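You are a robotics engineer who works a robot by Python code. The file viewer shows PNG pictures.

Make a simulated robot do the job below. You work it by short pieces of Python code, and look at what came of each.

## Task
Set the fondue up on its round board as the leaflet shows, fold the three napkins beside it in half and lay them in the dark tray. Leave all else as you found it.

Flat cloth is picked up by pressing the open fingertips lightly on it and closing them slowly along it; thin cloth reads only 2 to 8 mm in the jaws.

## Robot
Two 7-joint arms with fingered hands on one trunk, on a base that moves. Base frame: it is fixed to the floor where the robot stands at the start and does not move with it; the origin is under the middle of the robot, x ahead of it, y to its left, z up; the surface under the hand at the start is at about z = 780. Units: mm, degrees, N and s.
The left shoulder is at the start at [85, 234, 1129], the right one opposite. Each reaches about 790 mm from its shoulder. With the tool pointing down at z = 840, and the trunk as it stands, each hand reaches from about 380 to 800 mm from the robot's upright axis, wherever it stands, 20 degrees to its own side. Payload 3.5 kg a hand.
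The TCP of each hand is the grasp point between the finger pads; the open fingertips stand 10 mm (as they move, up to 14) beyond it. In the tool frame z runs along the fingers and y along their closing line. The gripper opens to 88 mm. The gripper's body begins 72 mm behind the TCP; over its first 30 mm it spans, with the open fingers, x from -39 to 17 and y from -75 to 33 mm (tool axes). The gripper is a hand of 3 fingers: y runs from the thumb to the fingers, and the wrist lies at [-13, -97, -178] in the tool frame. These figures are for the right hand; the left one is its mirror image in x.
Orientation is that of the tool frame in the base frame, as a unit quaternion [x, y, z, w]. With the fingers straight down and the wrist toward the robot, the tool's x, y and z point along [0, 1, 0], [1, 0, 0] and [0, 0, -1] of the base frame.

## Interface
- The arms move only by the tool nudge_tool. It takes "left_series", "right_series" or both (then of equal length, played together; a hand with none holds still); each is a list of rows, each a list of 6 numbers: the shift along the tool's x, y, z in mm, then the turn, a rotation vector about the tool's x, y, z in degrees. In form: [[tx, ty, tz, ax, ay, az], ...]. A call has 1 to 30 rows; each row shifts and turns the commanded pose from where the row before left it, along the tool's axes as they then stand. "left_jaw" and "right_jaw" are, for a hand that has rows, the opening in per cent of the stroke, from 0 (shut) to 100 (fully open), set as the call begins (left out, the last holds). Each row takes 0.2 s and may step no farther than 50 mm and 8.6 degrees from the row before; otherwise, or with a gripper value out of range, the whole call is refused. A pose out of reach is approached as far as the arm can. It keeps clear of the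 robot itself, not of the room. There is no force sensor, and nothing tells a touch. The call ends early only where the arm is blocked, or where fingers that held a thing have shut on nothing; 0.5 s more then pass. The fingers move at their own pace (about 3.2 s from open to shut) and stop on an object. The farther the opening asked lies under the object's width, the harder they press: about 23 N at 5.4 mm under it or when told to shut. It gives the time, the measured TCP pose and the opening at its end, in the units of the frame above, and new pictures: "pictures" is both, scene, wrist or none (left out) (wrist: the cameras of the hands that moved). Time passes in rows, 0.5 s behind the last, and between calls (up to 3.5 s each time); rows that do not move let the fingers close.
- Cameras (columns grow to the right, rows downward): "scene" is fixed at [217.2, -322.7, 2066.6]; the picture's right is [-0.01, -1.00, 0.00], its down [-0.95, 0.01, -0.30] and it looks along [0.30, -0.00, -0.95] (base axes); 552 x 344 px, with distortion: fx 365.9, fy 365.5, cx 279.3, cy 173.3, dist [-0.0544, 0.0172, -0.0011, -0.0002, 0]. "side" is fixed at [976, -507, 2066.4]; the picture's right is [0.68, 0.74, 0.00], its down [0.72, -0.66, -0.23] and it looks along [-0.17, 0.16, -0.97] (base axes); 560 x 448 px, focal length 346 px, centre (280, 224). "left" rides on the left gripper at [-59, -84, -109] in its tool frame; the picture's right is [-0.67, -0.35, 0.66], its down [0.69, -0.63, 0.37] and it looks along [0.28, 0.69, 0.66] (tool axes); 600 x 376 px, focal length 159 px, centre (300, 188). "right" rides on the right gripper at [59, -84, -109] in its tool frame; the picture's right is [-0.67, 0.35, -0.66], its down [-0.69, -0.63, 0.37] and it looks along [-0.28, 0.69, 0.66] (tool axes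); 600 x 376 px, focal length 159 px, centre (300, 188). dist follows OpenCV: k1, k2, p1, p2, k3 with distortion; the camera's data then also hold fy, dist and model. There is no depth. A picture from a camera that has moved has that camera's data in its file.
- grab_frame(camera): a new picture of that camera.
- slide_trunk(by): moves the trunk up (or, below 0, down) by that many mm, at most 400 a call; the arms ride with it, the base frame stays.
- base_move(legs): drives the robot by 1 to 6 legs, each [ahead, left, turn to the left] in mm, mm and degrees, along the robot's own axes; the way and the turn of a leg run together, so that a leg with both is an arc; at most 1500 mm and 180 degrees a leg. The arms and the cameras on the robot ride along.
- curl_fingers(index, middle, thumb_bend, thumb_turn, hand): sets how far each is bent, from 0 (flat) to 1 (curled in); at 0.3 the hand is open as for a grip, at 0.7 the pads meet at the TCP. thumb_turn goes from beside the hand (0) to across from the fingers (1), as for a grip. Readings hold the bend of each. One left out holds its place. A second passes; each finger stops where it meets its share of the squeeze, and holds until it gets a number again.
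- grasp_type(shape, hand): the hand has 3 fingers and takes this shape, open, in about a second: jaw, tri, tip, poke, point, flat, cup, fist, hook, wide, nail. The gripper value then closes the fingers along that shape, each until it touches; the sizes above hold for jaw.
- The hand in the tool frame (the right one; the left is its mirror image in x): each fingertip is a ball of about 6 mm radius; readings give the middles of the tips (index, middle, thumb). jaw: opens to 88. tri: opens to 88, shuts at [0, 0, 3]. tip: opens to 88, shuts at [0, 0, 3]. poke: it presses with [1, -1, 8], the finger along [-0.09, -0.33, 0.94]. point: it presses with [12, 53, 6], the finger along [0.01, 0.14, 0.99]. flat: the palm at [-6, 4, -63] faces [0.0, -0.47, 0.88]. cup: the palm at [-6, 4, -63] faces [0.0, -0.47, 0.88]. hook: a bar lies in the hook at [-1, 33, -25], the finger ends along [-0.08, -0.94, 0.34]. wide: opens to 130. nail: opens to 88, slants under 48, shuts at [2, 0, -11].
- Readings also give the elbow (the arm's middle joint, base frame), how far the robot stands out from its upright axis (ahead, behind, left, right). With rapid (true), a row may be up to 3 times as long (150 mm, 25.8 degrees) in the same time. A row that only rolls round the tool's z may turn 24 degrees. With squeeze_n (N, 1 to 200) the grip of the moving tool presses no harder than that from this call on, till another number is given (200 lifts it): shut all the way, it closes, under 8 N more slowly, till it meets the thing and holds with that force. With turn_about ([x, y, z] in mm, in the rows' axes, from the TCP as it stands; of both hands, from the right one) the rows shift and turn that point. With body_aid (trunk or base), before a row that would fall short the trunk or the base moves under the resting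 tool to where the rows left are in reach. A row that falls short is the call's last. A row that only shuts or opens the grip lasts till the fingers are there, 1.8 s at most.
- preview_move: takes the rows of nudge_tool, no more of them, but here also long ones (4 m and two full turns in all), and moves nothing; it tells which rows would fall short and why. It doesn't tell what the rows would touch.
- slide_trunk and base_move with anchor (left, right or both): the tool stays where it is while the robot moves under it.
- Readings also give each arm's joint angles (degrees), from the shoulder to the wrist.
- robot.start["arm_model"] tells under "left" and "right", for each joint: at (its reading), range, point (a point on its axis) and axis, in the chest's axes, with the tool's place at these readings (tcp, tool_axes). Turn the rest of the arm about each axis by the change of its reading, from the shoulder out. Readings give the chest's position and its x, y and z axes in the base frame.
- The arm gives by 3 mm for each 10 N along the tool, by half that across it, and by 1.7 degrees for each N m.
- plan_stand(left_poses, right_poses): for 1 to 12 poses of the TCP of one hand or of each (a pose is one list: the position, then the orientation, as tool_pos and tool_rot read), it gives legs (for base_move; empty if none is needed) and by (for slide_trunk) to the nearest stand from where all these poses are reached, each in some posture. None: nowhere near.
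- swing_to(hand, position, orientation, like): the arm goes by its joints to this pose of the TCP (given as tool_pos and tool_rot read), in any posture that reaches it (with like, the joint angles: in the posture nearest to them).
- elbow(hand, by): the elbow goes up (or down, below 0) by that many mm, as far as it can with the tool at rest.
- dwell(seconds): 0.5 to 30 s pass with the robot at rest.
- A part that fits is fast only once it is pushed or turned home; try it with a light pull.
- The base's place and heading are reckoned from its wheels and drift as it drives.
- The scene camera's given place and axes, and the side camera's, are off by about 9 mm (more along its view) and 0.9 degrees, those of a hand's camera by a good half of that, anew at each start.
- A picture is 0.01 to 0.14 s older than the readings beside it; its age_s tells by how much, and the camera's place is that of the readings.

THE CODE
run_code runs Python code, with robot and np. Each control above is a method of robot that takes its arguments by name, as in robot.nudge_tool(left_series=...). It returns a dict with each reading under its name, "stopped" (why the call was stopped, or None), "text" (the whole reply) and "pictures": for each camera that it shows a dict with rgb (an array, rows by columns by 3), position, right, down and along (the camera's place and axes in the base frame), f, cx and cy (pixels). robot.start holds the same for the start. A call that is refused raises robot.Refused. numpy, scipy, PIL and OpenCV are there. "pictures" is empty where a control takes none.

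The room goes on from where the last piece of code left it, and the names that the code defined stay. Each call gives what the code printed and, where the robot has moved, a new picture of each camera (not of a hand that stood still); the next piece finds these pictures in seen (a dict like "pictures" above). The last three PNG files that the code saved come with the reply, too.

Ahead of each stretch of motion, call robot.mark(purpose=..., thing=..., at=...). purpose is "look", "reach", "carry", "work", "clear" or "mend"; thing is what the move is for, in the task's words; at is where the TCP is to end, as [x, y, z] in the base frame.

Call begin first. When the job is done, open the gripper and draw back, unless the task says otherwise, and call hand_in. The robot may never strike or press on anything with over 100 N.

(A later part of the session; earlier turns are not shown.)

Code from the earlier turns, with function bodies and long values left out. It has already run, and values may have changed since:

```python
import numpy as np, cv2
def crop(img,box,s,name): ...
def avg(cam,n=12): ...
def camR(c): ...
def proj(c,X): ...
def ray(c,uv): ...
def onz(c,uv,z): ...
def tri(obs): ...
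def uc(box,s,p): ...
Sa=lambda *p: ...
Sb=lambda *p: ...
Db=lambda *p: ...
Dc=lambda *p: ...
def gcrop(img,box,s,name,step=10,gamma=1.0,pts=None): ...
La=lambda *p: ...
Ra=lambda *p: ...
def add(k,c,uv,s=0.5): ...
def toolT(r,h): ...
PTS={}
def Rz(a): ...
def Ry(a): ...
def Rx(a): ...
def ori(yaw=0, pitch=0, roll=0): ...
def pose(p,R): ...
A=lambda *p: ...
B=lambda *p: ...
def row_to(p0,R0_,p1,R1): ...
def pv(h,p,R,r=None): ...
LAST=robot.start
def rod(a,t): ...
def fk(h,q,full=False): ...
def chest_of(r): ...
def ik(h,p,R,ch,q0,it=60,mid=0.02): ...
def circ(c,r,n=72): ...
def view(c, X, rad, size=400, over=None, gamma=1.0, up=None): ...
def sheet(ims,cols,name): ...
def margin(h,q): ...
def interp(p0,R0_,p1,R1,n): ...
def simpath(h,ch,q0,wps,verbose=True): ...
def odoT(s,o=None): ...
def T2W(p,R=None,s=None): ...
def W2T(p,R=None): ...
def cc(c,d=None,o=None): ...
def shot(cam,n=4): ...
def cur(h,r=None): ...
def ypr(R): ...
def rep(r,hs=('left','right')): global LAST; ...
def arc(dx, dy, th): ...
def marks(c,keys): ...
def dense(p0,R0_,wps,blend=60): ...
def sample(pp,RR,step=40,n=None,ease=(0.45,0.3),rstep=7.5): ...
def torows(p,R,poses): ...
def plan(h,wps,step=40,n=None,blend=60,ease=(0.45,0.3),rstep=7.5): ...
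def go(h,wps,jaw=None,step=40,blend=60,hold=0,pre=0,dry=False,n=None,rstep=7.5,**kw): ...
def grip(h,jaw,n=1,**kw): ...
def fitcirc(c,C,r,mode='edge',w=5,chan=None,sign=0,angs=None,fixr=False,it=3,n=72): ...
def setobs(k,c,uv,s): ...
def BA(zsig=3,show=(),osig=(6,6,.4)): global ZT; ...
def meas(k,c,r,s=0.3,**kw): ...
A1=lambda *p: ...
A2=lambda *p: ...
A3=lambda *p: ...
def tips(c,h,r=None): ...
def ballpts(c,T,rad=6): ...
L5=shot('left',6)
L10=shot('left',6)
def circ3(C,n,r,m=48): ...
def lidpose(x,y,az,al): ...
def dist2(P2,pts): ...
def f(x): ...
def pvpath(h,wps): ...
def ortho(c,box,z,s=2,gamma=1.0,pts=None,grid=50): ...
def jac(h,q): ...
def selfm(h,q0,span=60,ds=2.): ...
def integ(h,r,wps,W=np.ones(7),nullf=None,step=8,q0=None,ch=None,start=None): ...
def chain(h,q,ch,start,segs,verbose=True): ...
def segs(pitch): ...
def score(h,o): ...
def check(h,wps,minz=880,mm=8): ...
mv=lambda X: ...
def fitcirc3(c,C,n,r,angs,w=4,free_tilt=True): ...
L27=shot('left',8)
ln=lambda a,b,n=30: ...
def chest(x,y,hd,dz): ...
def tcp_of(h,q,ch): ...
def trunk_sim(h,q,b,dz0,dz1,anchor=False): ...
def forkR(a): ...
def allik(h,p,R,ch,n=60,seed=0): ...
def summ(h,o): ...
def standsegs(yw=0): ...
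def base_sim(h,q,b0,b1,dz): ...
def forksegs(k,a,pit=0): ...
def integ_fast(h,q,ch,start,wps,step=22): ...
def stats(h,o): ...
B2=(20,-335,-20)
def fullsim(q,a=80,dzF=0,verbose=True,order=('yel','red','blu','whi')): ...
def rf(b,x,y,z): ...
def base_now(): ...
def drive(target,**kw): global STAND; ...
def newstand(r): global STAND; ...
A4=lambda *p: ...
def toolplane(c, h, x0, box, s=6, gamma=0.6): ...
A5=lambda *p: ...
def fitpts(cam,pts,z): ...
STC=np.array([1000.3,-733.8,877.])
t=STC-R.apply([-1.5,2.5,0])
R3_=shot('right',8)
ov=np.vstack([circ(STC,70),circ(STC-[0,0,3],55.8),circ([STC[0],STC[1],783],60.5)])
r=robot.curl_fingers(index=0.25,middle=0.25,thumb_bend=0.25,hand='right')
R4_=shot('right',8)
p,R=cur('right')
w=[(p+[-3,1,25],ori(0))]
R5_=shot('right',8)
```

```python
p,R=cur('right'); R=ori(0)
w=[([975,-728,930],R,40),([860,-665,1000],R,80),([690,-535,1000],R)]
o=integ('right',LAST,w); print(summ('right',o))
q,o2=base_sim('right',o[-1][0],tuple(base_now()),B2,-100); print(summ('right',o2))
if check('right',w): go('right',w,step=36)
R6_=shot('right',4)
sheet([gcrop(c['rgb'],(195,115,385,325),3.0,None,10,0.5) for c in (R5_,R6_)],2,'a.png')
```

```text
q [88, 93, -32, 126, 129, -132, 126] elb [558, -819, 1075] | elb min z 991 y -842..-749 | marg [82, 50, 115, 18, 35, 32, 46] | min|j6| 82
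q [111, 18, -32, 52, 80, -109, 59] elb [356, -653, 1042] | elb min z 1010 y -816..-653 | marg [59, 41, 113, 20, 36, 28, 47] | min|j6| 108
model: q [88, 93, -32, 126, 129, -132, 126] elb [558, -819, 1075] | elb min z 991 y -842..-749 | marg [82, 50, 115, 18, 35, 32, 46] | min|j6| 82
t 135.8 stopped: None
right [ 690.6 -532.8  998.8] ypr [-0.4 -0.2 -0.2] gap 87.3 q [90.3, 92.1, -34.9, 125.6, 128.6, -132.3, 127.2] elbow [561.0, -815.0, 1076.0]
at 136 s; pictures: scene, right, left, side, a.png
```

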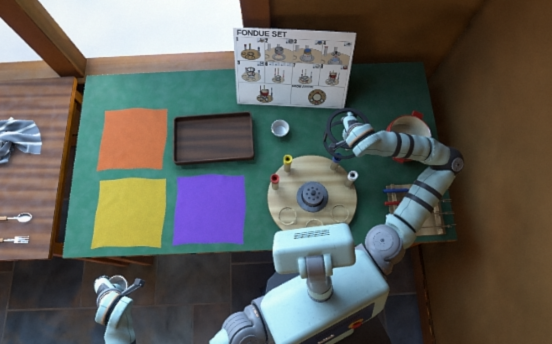

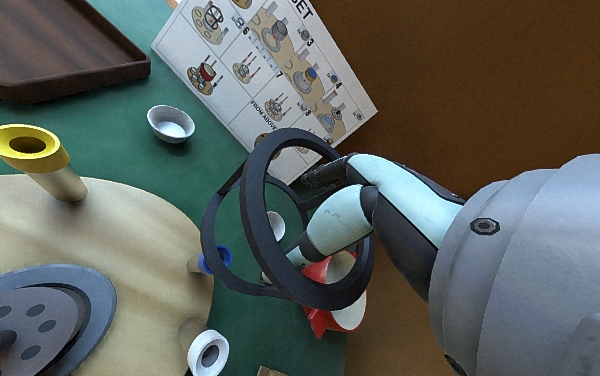

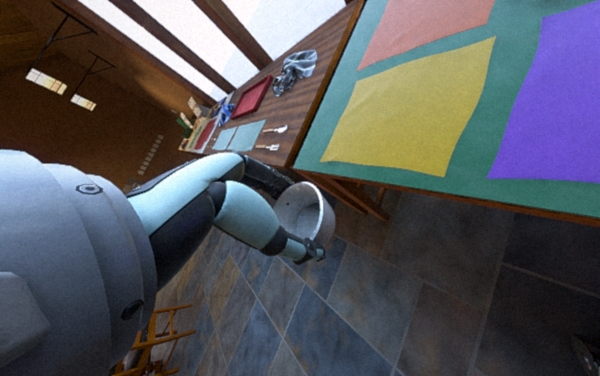

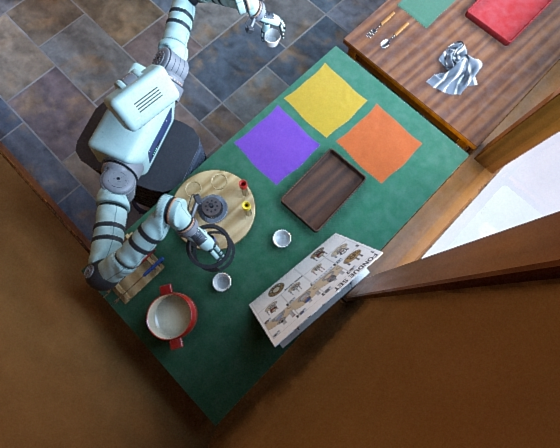

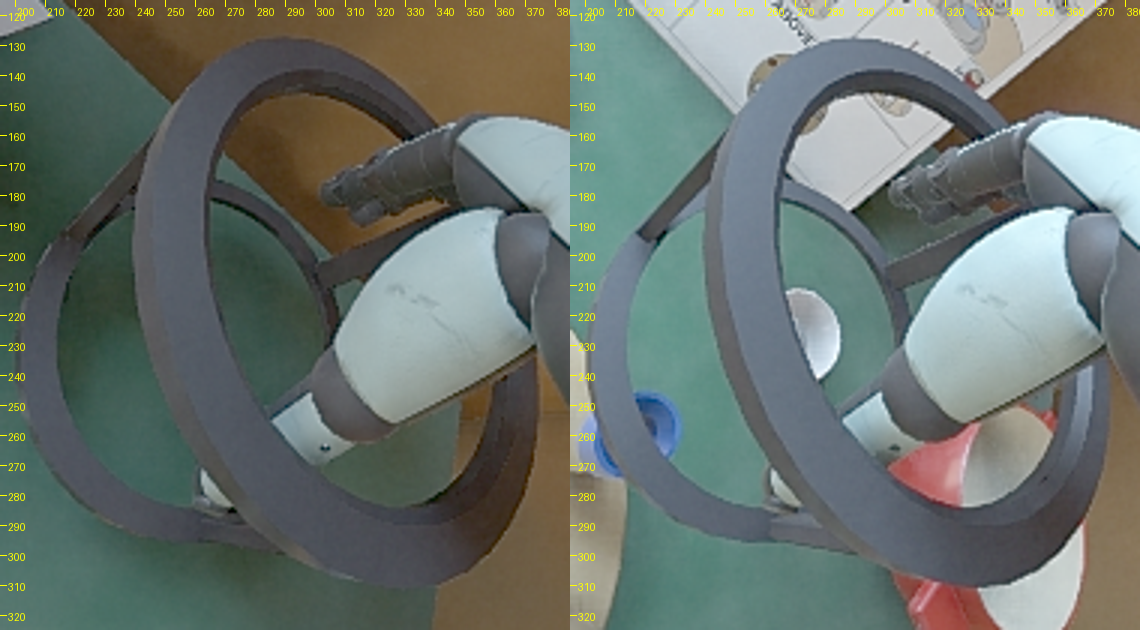

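```python
drive(B2,anchor='right')
R7_=shot('right',8); L36=shot('left',6); print(LAST['left_fingertips'],LAST['right_fingertips'])
ks=['bowl2','bowl3','red','yel','blu','whi','ring','puNL','yeNR','yeNL','yeFR','orNR','orNL','yeFL','puFL','puFR','puNR','orFR']
gcrop(R7_['rgb'],(0,60,300,376),4,'a.png',20,0.8,marks(R7_,ks))
gcrop(L36['rgb'],(260,0,600,376),3.3,'b.png',20,0.8,marks(L36,ks))
```

```text
t 143.2 stopped: None
left [566.4  18.7 961.7] ypr [14.1  0.1 -0.2] gap 56.8 q [-39.7, 81.1, 83.8, 121.5, 111.9, -106.6, 82.6] elbow [252.0, 156.0, 1027.0]
right [ 692.3 -538.4  998.7] ypr [-0.9  0.  -0.2] gap 87.3 q [112.3, 17.6, -34.5, 51.1, 80.5, -106.8, 59.9] elbow [358.0, -652.0, 1043.0]
base [24.2, -324.9, -21.3] [  21.7 -328.5  -20.7]
[[-5.0, 32.7, 6.0], [9.4, 26.4, 4.3], [0.3, -39.0, 1.7]] [[5.9, 52.1, 1.3], [-9.7, 58.6, 1.9], [-2.9, -50.3, 0.1]]
at 143 s; pictures: scene, right, left, side, a.png, b.png
```

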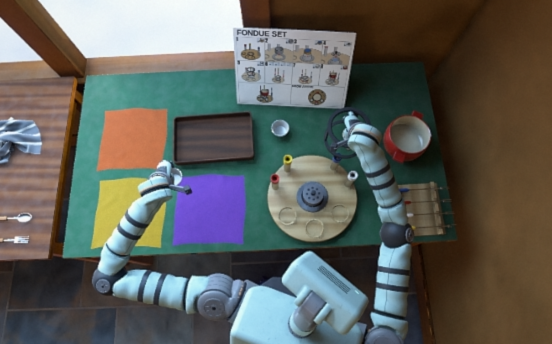

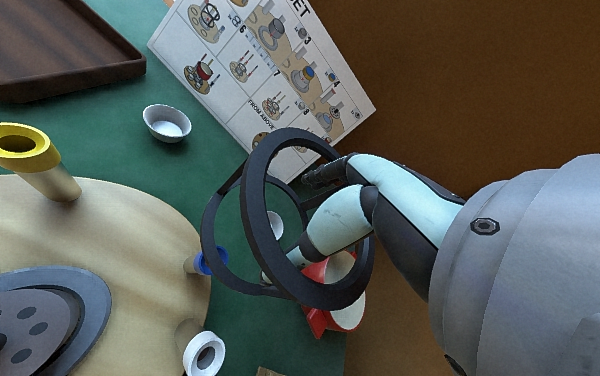

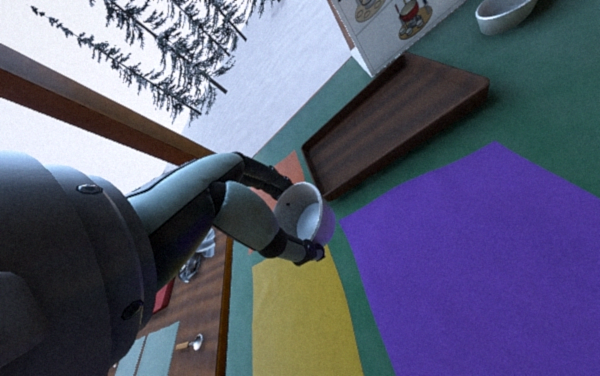

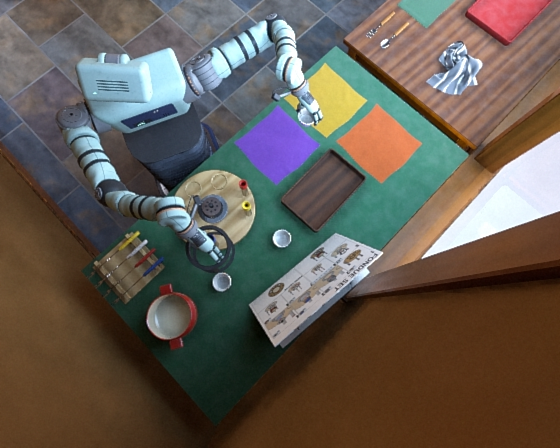

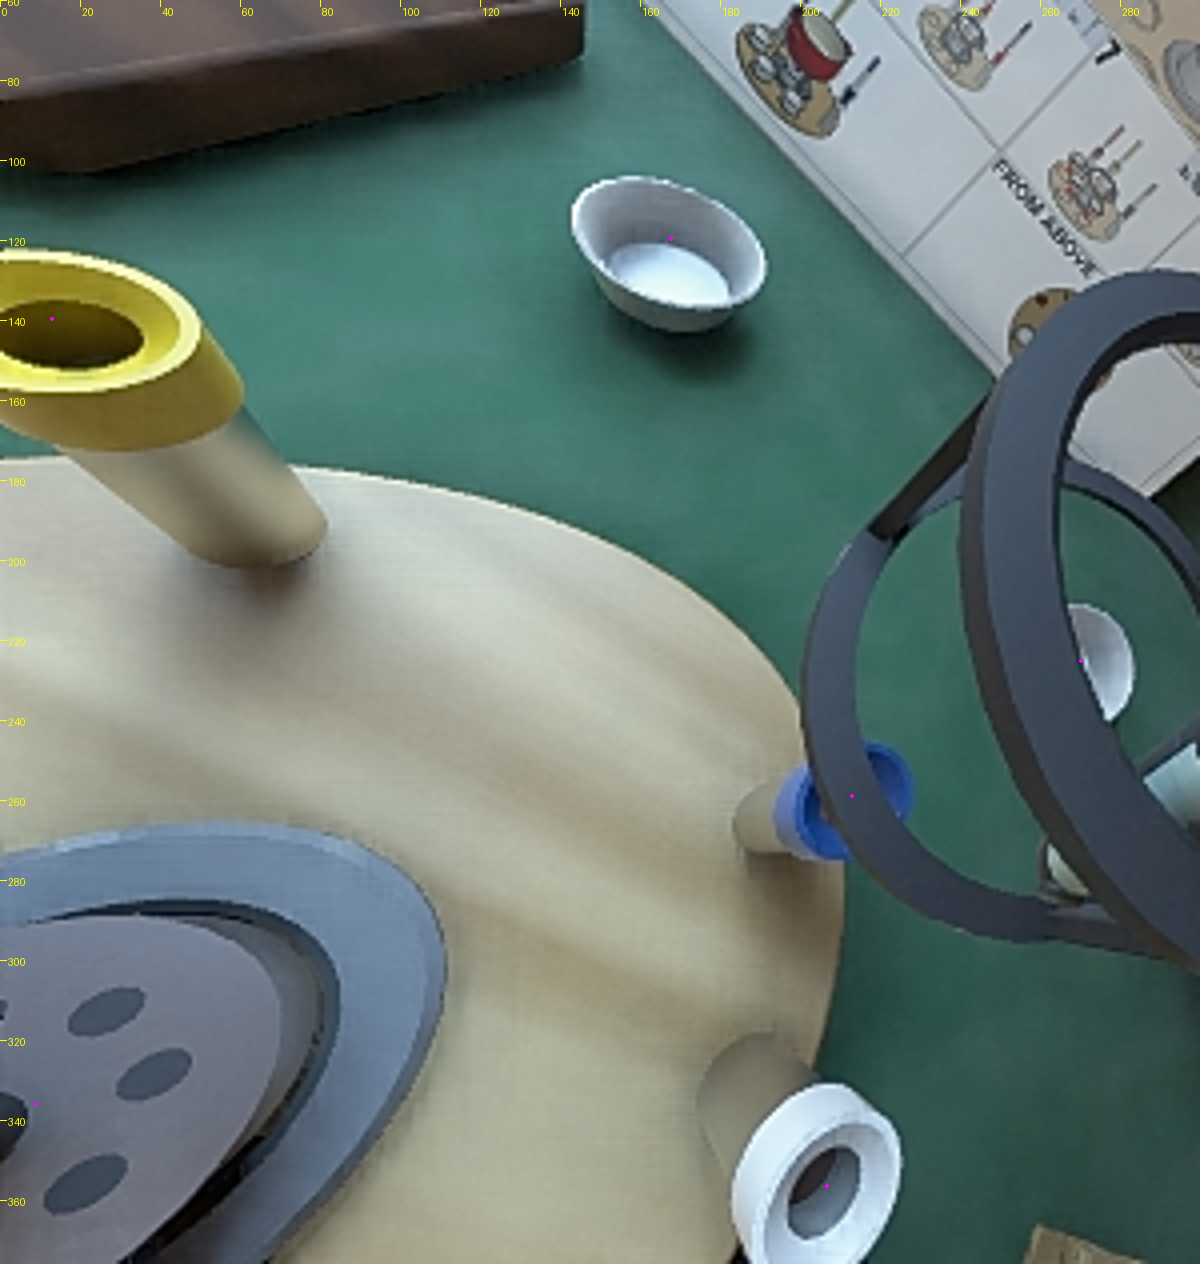

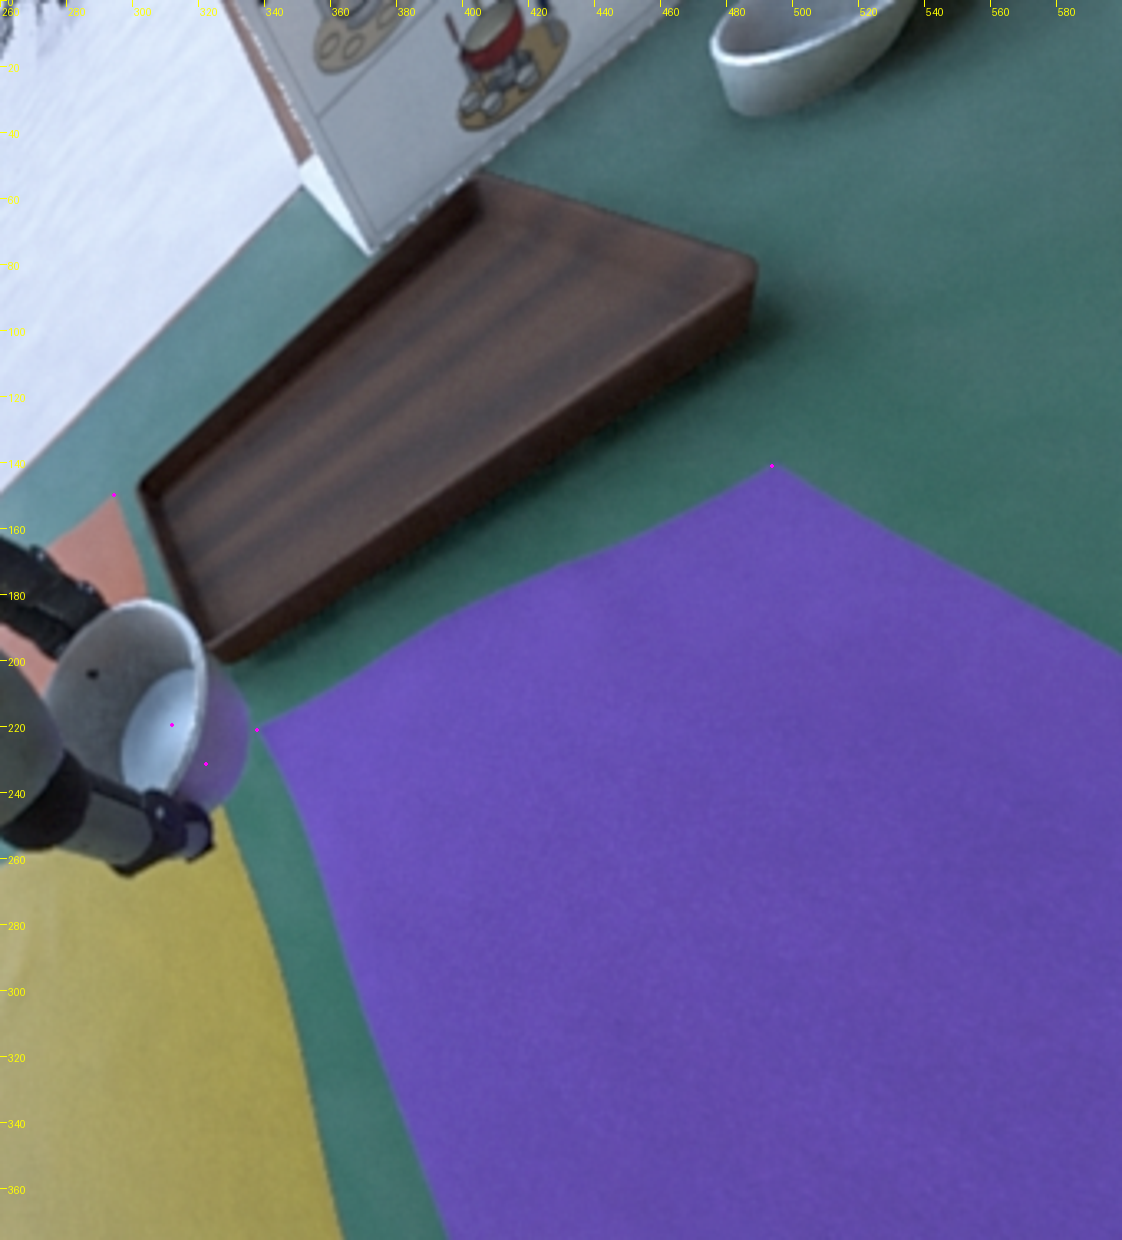

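```python
for c in(R6_,R7_):
    for k,ang in(('whi',range(-90,150,6)),('yel',range(-180,20,6))):
        C,rr,uv,q=fitcirc(c,PTS[k]+[0,0,0.5],13.2,w=1.4,angs=ang,it=2); print(k,C.round(1),round(rr,1),q)
    meas('bowl2',c,33.5,chan=[1,0,1],sign=-1,s=0.4)
A6=lambda *p: uc((260,0),3.3,p)
for k,p in dict(puFL=(256,728),puFR=(777,464),orFR=(116,495)).items(): setobs(k,L36,A6(*p),0.6)
sheet([view(c,PTS[k],30,400,[circ(PTS[k],15,24)],0.8)[0] for c in (R6_,R7_) for k in('whi','yel','blu')],3,'a.png')
p,R=cur('right',R7_['rd']); C0=p+R.apply([-2.5,8,61])
C,rr,uv,q=fitcirc(R7_,C0,69.3,angs=list(range(95,190,4))+list(range(-20,15,4)),w=5,fixr=True); offS=R.inv().apply(C-p); print(offS,q)
gcrop(R7_['rgb'],(190,115,385,325),5.5,'b.png',10,0.7,proj(cc(R7_),np.vstack([circ(C,69.3),circ(C+[0,0,94],70)])))
```

```text
whi [ 583.9 -569.2  909.7] 13.5 (40, 0.26)
yel [ 643.  -349.8  909.7] 14.5 (30, 0.06)
bowl2 right [ 802.7 -325.7  813.7] r 33.3 (72, 0.13)
whi [ 583.7 -570.4  909.7] 13.6 (39, 0.25)
yel [ 643.  -351.5  909.7] 14.5 (27, 0.09)
bowl2 right [ 802.7 -327.9  813.7] r 33.2 (72, 0.27)
[-3.98097564  7.48427789 61.00417023] (33, 0.47)
at 143 s; pictures: a.png, b.png
```

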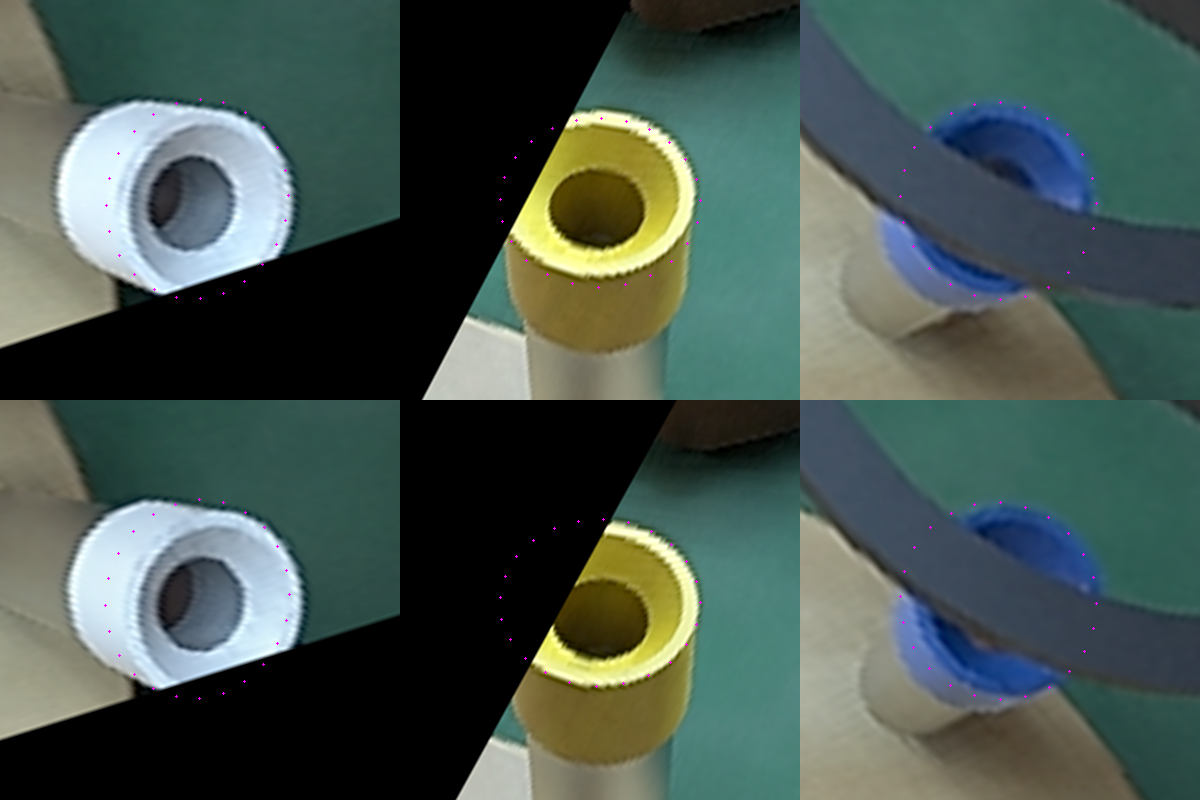

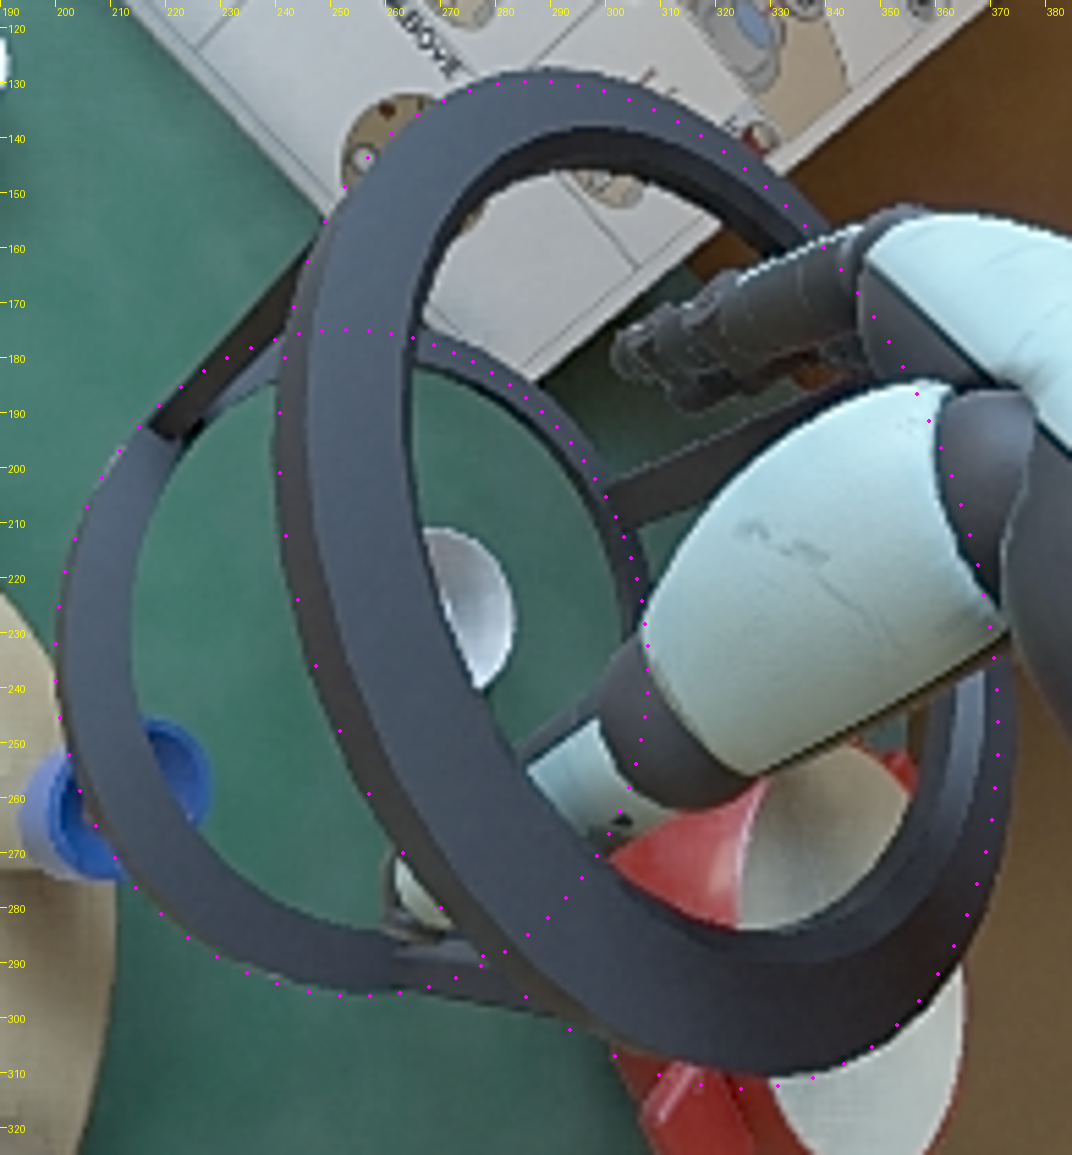

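```python
RING=PTS['ring']+[0,-1.5,0]; R=ori(0); t=RING-R.apply(offS)
robot.mark(purpose='carry',thing='wire stand',at=[t[0],t[1],863])
w=[([t[0]+6,t[1]-4,998],R,45),([t[0],t[1],882],R)]
print(summ('right',integ('right',LAST,w+[([t[0],t[1],863],R)])))
if check('right',w): go('right',w,step=32)
R8_=shot('right',10); p,R=cur('right'); Cs=p+R.apply(offS)
gcrop(R8_['rgb'],(180,140,340,320),7,'a.png',10,0.7,proj(cc(R8_),np.vstack([circ(Cs,69.3),circ(RING,38),circ([RING[0],RING[1],799],57.5)])))
```

```text
q [92, 22, -50, 107, 87, -126, 109] elb [339, -696, 932] | elb min z 932 y -695..-652 | marg [59, 41, 97, 37, 59, 32, 61] | min|j6| 108
model: q [94, 23, -50, 106, 91, -128, 110] elb [342, -695, 947] | elb min z 947 y -695..-652 | marg [59, 41, 97, 38, 59, 32, 61] | min|j6| 108
t 146.4 stopped: None
right [ 528.7 -435.7  882.2] ypr [ 0.1 -0.   0.3] gap 87.3 q [94.2, 22.6, -49.9, 106.3, 90.5, -127.1, 110.3] elbow [339.0, -698.0, 948.0]
at 146 s; pictures: scene, right, side, a.png
```

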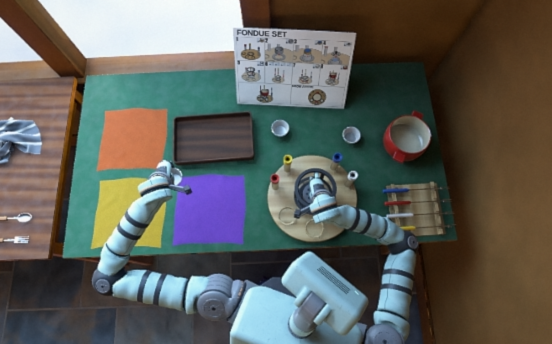

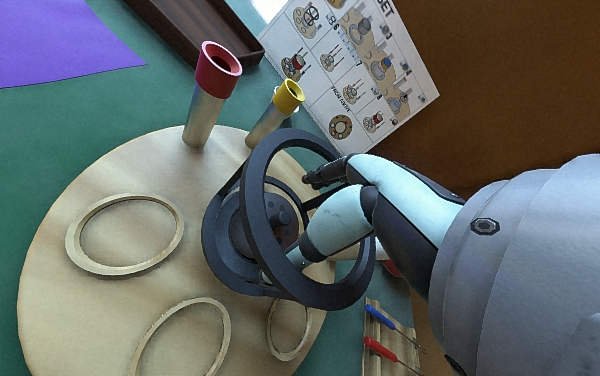

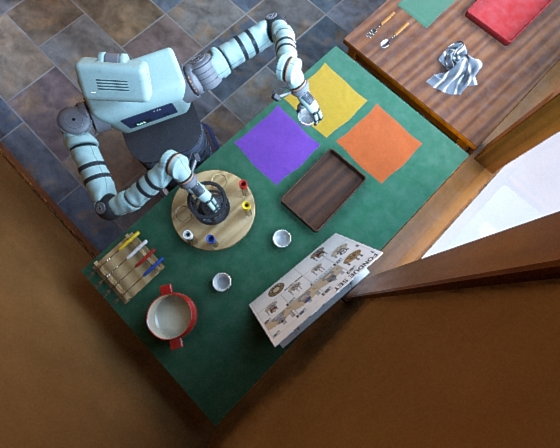

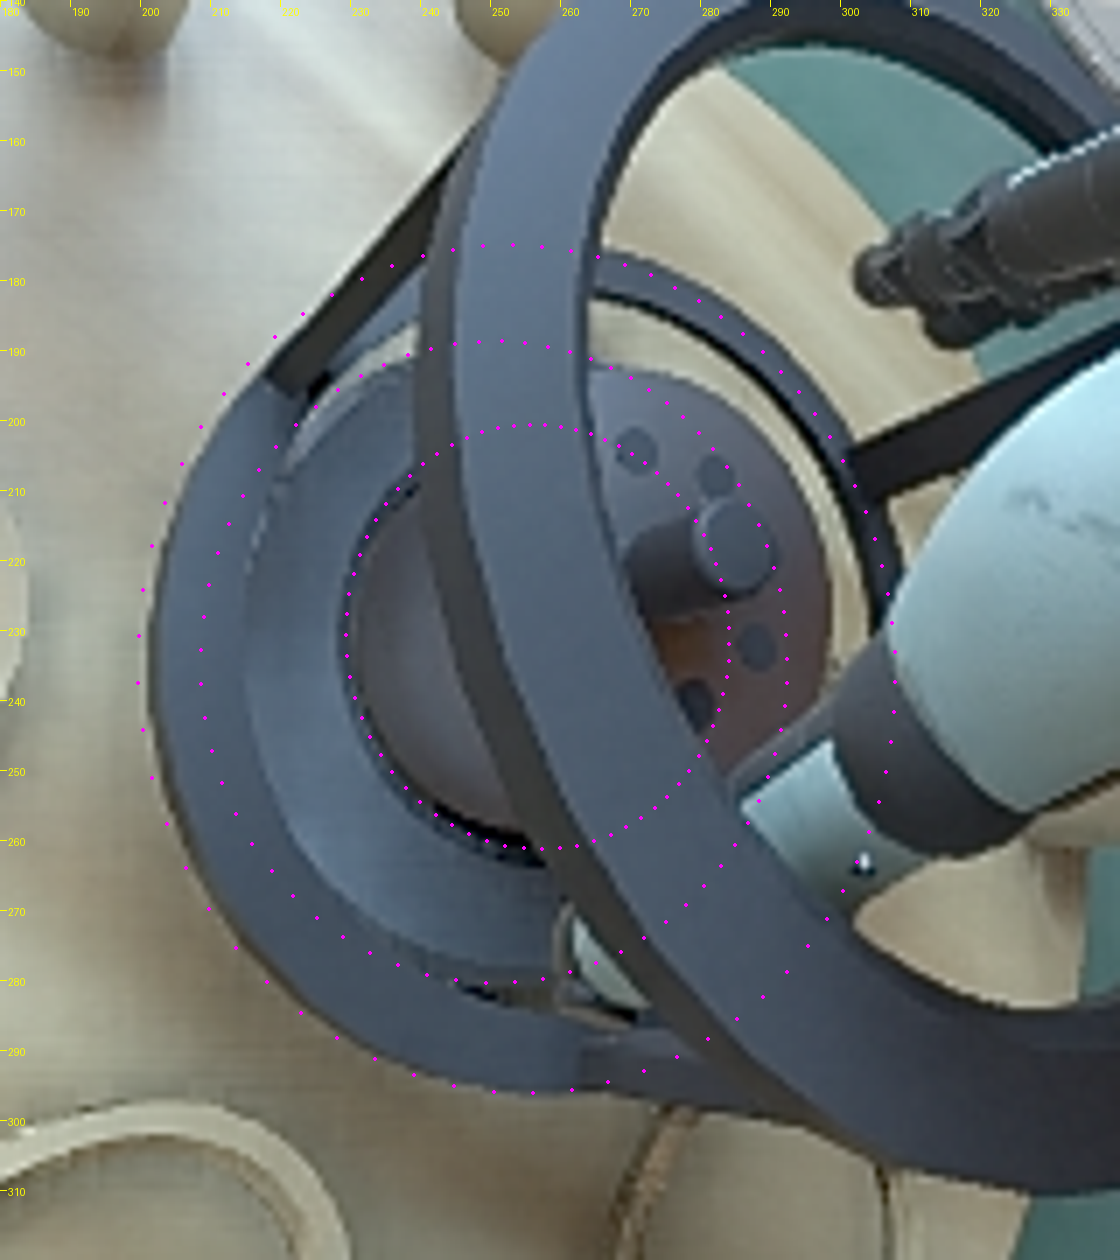

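```python
p,R=cur('right'); R=ori(0)
go('right',[([p[0]-0.2,p[1]-0.4,862.3],R)],step=9)
R9_=shot('right',10); p,R=cur('right'); Cs=p+R.apply(offS)
sheet([gcrop(c['rgb'],(190,150,330,310),5,None,10,0.7) for c in (R8_,R9_)],2,'a.png')
```

```text
t 147.6 stopped: None
right [ 528.5 -436.8  862.4] ypr [ 0.1 -0.2 -0.2] gap 87.3 q [91.5, 21.8, -50.3, 106.7, 87.5, -127.0, 109.4] elbow [336.0, -697.0, 930.0]
at 148 s; pictures: scene, right, side, a.png
```

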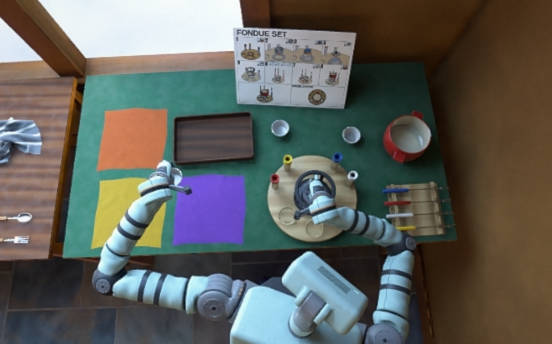

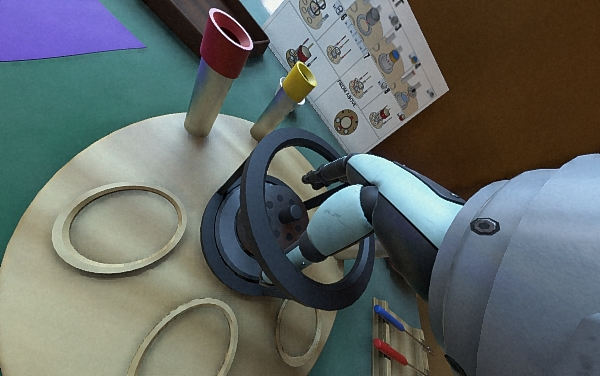

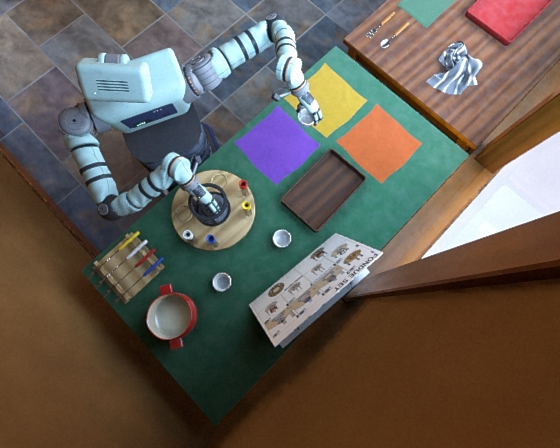

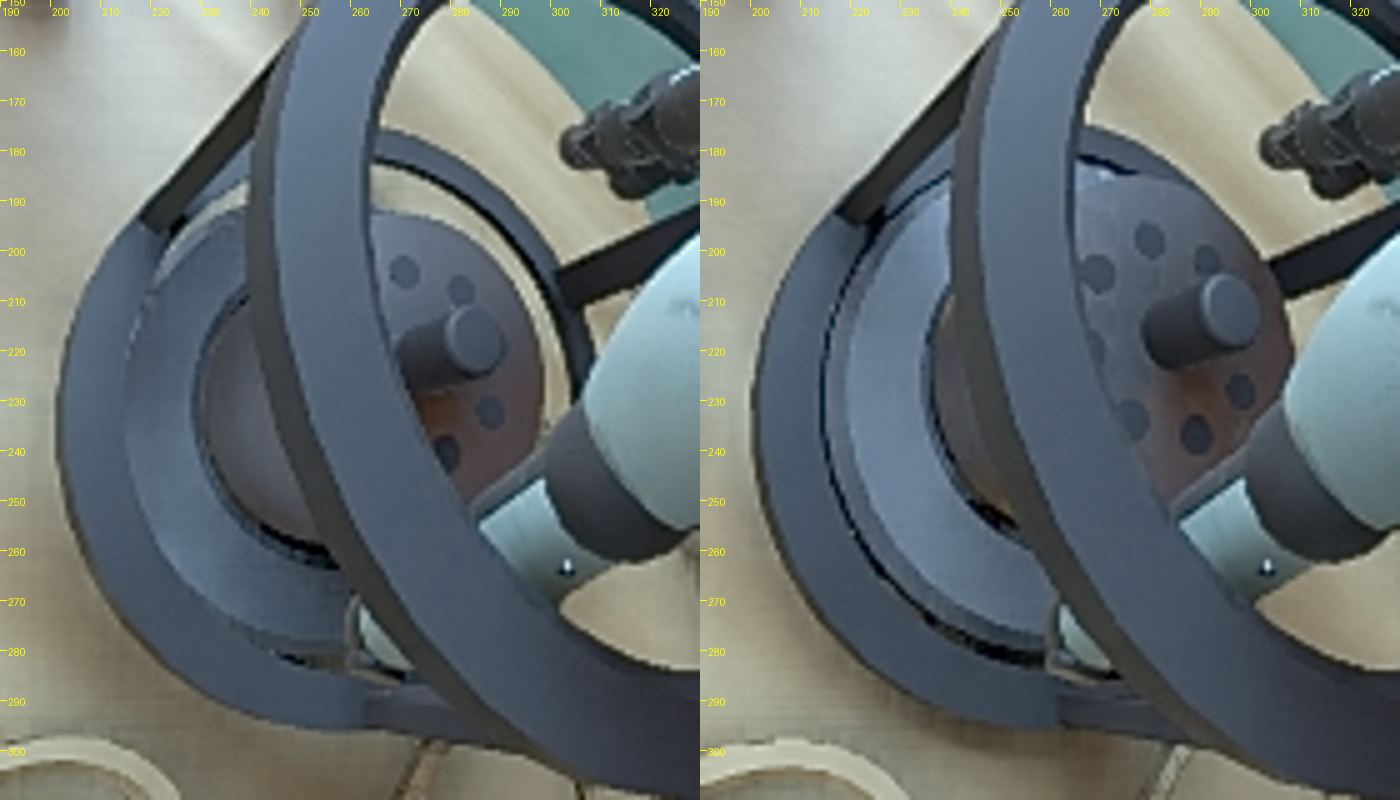

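```python
p,R=cur('right'); R=ori(0)
robot.mark(purpose='clear',thing='wire stand',at=[p[0]+4,p[1],985])
rows=[[0]*6]*4+[[0,1,0,0,0,0]]*4+[[0,0,-8,0,0,0],[0,0,-12,0,0,0],[0,0,-10,0,0,0]]
r=robot.nudge_tool(right_series=rows,right_jaw=44/88*100); rep(r,('right',)); print(r['right_shape'],r['right_fingertips'])
q,o=trunk_sim('right',LAST['right_joint angles'],tuple(base_now()),-100,0); print(summ('right',o))
q,o=trunk_sim('left',LAST['left_joint angles'],tuple(base_now()),-100,0); print(summ('left',o))
r=robot.slide_trunk(by=100); rep(r); print(r['trunk travel left (down, up)'],r['left_fingertips'])
R10_=shot('right',10)
gcrop(R10_['rgb'],(100,80,430,376),3.8,'a.png',20,0.7,marks(R10_,['red','yel','blu','whi','r1','r2','r3','fb','fr','fw','fy','fb2','fr2','fw2','fy2']))
```

```text
t 151.2 stopped: None
right [ 531.8 -435.6  892.5] ypr [ 0.1 -0.1 -0.2] gap 43.2 q [95.9, 22.4, -49.1, 104.9, 92.5, -128.5, 110.4] elbow [343.0, -695.0, 955.0]
jaw [[5.6, 28.6, 3.1], [-9.1, 28.0, 3.4], [-0.2, -29.8, 2.6]]
q [86, 19, -49, 97, 84, -119, 98] elb [298, -675, 1068] | elb min z 963 y -688..-674 | marg [75, 42, 98, 39, 72, 36, 62] | min|j6| 118
q [-42, 89, 70, 117, 106, -99, 82] elb [230, 167, 1159] | elb min z 1034 y 160..166 | marg [24, 58, 64, 23, 52, 58, 89] | min|j6| 99
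t 153.0 stopped: None
left [ 567.4   18.2 1060.4] ypr [14.1 -0.2 -0.3] gap 58.9 q [-36.4, 89.9, 65.2, 115.8, 105.4, -100.1, 82.6] elbow [247.0, 162.0, 1155.0]
right [ 533.6 -436.4  990.3] ypr [-0.1 -0.2 -0.5] gap 43.2 q [97.5, 27.3, -65.7, 95.5, 87.1, -99.4, 97.8] elbow [295.0, -698.0, 1136.0]
[-197.0, 257.0] [[-5.0, 32.7, 6.0], [9.1, 26.5, 3.7], [-0.2, -38.3, 3.4]]
at 153 s; pictures: scene, right, left, side, a.png
```

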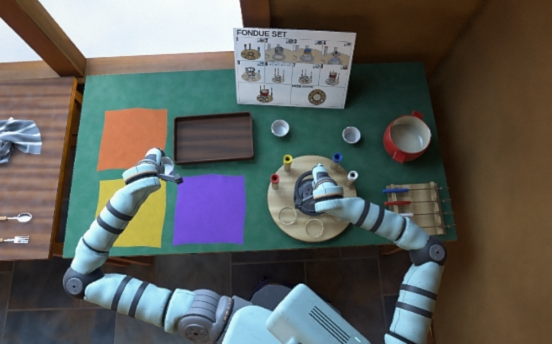

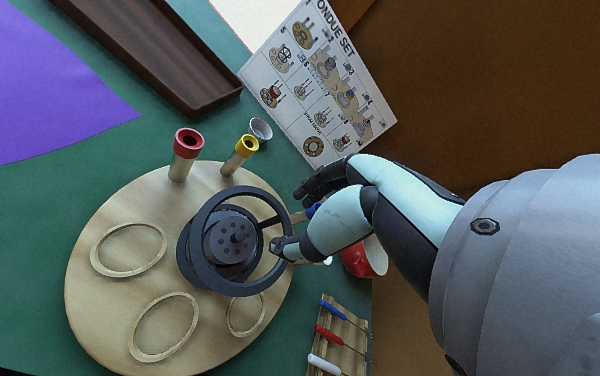

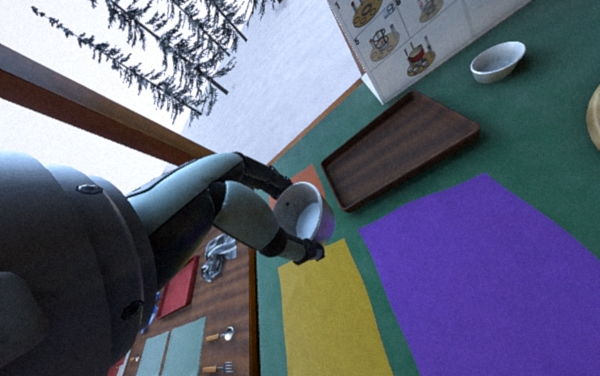

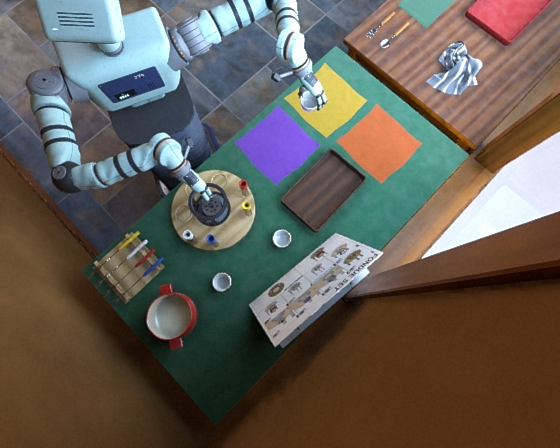

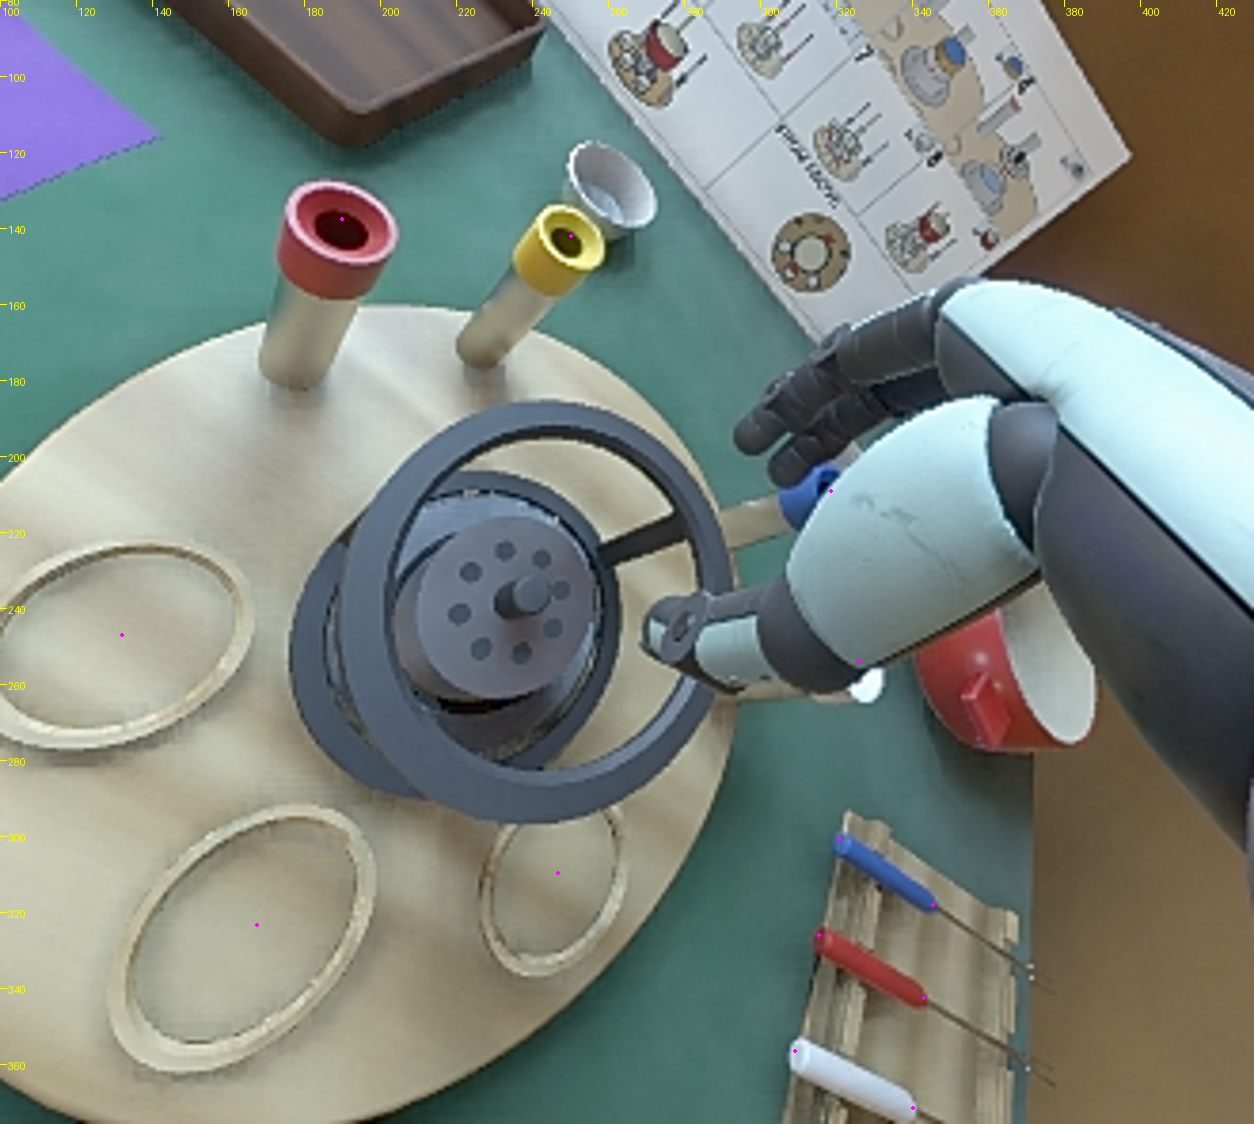

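```python
def tube(k,c,angs=None,s=0.4):
    # inner funnel lip / outer edge fit on the mouth plane
    cam=cc(c); az=np.degrees(np.arctan2(*(PTS[k]-cam['position'])[1::-1]))
    C,rr,uv,q=fitcirc(c,PTS[k],14.5,w=2.2,angs=np.arange(-85,86,6)+az if angs is None else angs,fixr=True,it=3); print(k,C.round(1),q); setobs(k,c,uv,s); return C
for c in(R8_,R9_,R10_):
    tube('red',c); 
for c in (R10_,R8_): tube('yel',c,s=0.5)
for c in(R6_,R7_):
    C,rr,uv,q=fitcirc(c,PTS['yel'],14.5,w=1.8,angs=range(-180,20,6),it=2,fixr=True); setobs('yel',c,uv,1.0)
    C,rr,uv,q=fitcirc(c,PTS['whi']+[0,-2,0],14.5,w=1.8,angs=range(-150,0,6),it=2,fixr=True); print(C,q); setobs('whi',c,uv,0.8)
for k in('r1','r2','r3'):
    for c in(R8_,R9_,R10_,L5,L10,L27):
        cam=cc(c); X=np.array([*PTS[k][:2],803.])
        C,rr,uv,q=fitcirc(c,X,33.3,w=2.2,it=2); print(k,c['name'],C.round(1),round(rr,1),q)
chain('right',LAST['right_joint angles'],chest_of(LAST),cur('right'),sum([forksegs(k,80) for k in('yel','red','blu','whi')],[]));
```

```text
red [ 576.5 -306.7  909.3] (29, 0.15)
red [ 576.4 -306.7  909.3] (29, 0.13)
red [ 576.2 -307.2  909.3] (29, 0.12)
yel [ 644.2 -351.4  909.2] (29, 0.16)
yel [ 644.9 -351.3  909.2] (29, 0.39)
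[ 583.37697137 -568.34485612  909.22320789] (18, 0.09)
[ 583.15249483 -569.78535882  909.22320789] (18, 0.09)
r1 right [ 469.1 -348.6  803. ] 33.3 (72, 0.1)
r1 right [ 469.2 -348.6  803. ] 33.3 (72, 0.1)
r1 right [ 469.3 -349.1  803. ] 33.1 (69, 0.16)
r1 left [ 468.9 -347.9  803. ] 33.5 (37, 0.09)
r1 left [ 469. -347.  803.] 33.5 (44, 0.11)
r1 left [ 468.9 -347.4  803. ] 33.3 (50, 0.1)
r2 right [ 423.3 -443.4  803. ] 33.3 (46, 0.14)
r2 right [ 423.4 -443.2  803. ] 33.3 (42, 0.15)
r2 right [ 423.7 -443.5  803. ] 33.2 (72, 0.16)
r2 left [ 423.6 -443.1  803. ] 33.4 (72, 0.11)
r2 left [ 423.6 -442.2  803. ] 33.3 (72, 0.09)
r2 left [ 423.5 -442.3  803. ] 33.4 (72, 0.15)
r3 right [ 474.3 -535.3  803. ] 33.1 (72, 0.37)
r3 right [ 474.9 -535.3  803. ] 33.6 (72, 0.47)
r3 right [ 475.  -535.1  803. ] 33.2 (72, 0.28)
r3 left [ 475.4 -534.9  803. ] 33.4 (72, 0.18)
r3 left [ 475.1 -533.8  803. ] 33.2 (72, 0.1)
r3 left [ 475.4 -534.4  803. ] 33.4 (72, 0.16)
   yel pick q [51, 71, -56, 108, 68, -52, 48] elb [63, -867, 1053] | elb min z 1053 y -873..-702 | marg [73, 52, 82, 27, 77, 65, 75] | min|j6| 52
   yel hover q [83, 20, -54, 74, 72, -13, 94] elb [291, -681, 1053] | elb min z 1052 y -873..-681 | marg [85, 43, 89, 32, 38, 105, 78] | min|j6| 10
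   yel in q [83, 20, -77, 66, 71, 13, 90] elb [291, -675, 1043] | elb min z 1040 y -683..-675 | marg [87, 43, 70, 64, 88, 151, 79] | min|j6| 0
   yel out q [85, 30, -83, 72, 67, 19, 96] elb [276, -721, 1066] | elb min z 1045 y -720..-681 | marg [85, 44, 64, 65, 93, 145, 76] | min|j6| 13
   red pick q [112, 49, -141, 87, 30, -5, 107] elb [232, -777, 1205] | elb min z 1071 y -776..-725 | marg [44, 54, -4, 53, 97, 146, 59] | min|j6| 0
   red hover q [123, 27, -111, 93, 128, 42, 61] elb [290, -651, 1249] | elb min z 1212 y -774..-650 | marg [36, 50, -6, 45, 36, 121, 52] | min|j6| 0
   red in q [109, 19, -115, 86, 117, 50, 58] elb [313, -643, 1159] | elb min z 1158 y -650..-642 | marg [48, 42, 32, 51, 36, 114, 111] | min|j6| 42
   red out q [108, 28, -116, 92, 109, 51, 61] elb [297, -690, 1170] | elb min z 1160 y -689..-648 | marg [62, 43, 31, 52, 48, 113, 111] | min|j6| 50
   blu pick q [113, 35, -152, 73, 60, 7, 83] elb [273, -727, 1197] | elb min z 1174 y -732..-693 | marg [42, 52, -15, 50, 55, 114, 79] | min|j6| 7
   blu hover q [124, 31, -142, 70, 82, 60, 113] elb [277, -682, 1252] | elb min z 1204 y -724..-682 | marg [40, 54, -21, 61, 82, 100, 53] | min|j6| 7
   blu in q [109, 25, -141, 61, 82, 65, 104] elb [300, -683, 1164] | elb min z 1163 y -685..-683 | marg [47, 48, 5, 59, 81, 99, 60] | min|j6| 60
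   blu out q [108, 30, -144, 59, 75, 71, 107] elb [288, -709, 1165] | elb min z 1164 y -708..-686 | marg [61, 49, 3, 57, 83, 93, 65] | min|j6| 65
   whi pick q [123, 32, -171, 97, 118, 28, 22] elb [270, -703, 1245] | elb min z 1168 y -738..-703 | marg [37, 54, -24, 43, 46, 93, 65] | min|j6| 13
   whi hover q [130, 42, -149, 86, 79, 68, 104] elb [239, -719, 1286] | elb min z 1251 y -756..-703 | marg [29, 56, -24, 43, 47, 94, 64] | min|j6| 8
   whi in q [113, 36, -145, 79, 79, 73, 93] elb [272, -727, 1200] | elb min z 1199 y -726..-719 | marg [41, 59, -1, 58, 84, 91, 69] | min|j6| 68
   whi out q [112, 41, -149, 75, 70, 79, 97] elb [257, -749, 1198] | elb min z 1198 y -749..-729 | marg [57, 60, -2, 65, 86, 85, 75] | min|j6| 74
at 153 s; pictures: none, as the robot has not moved
```

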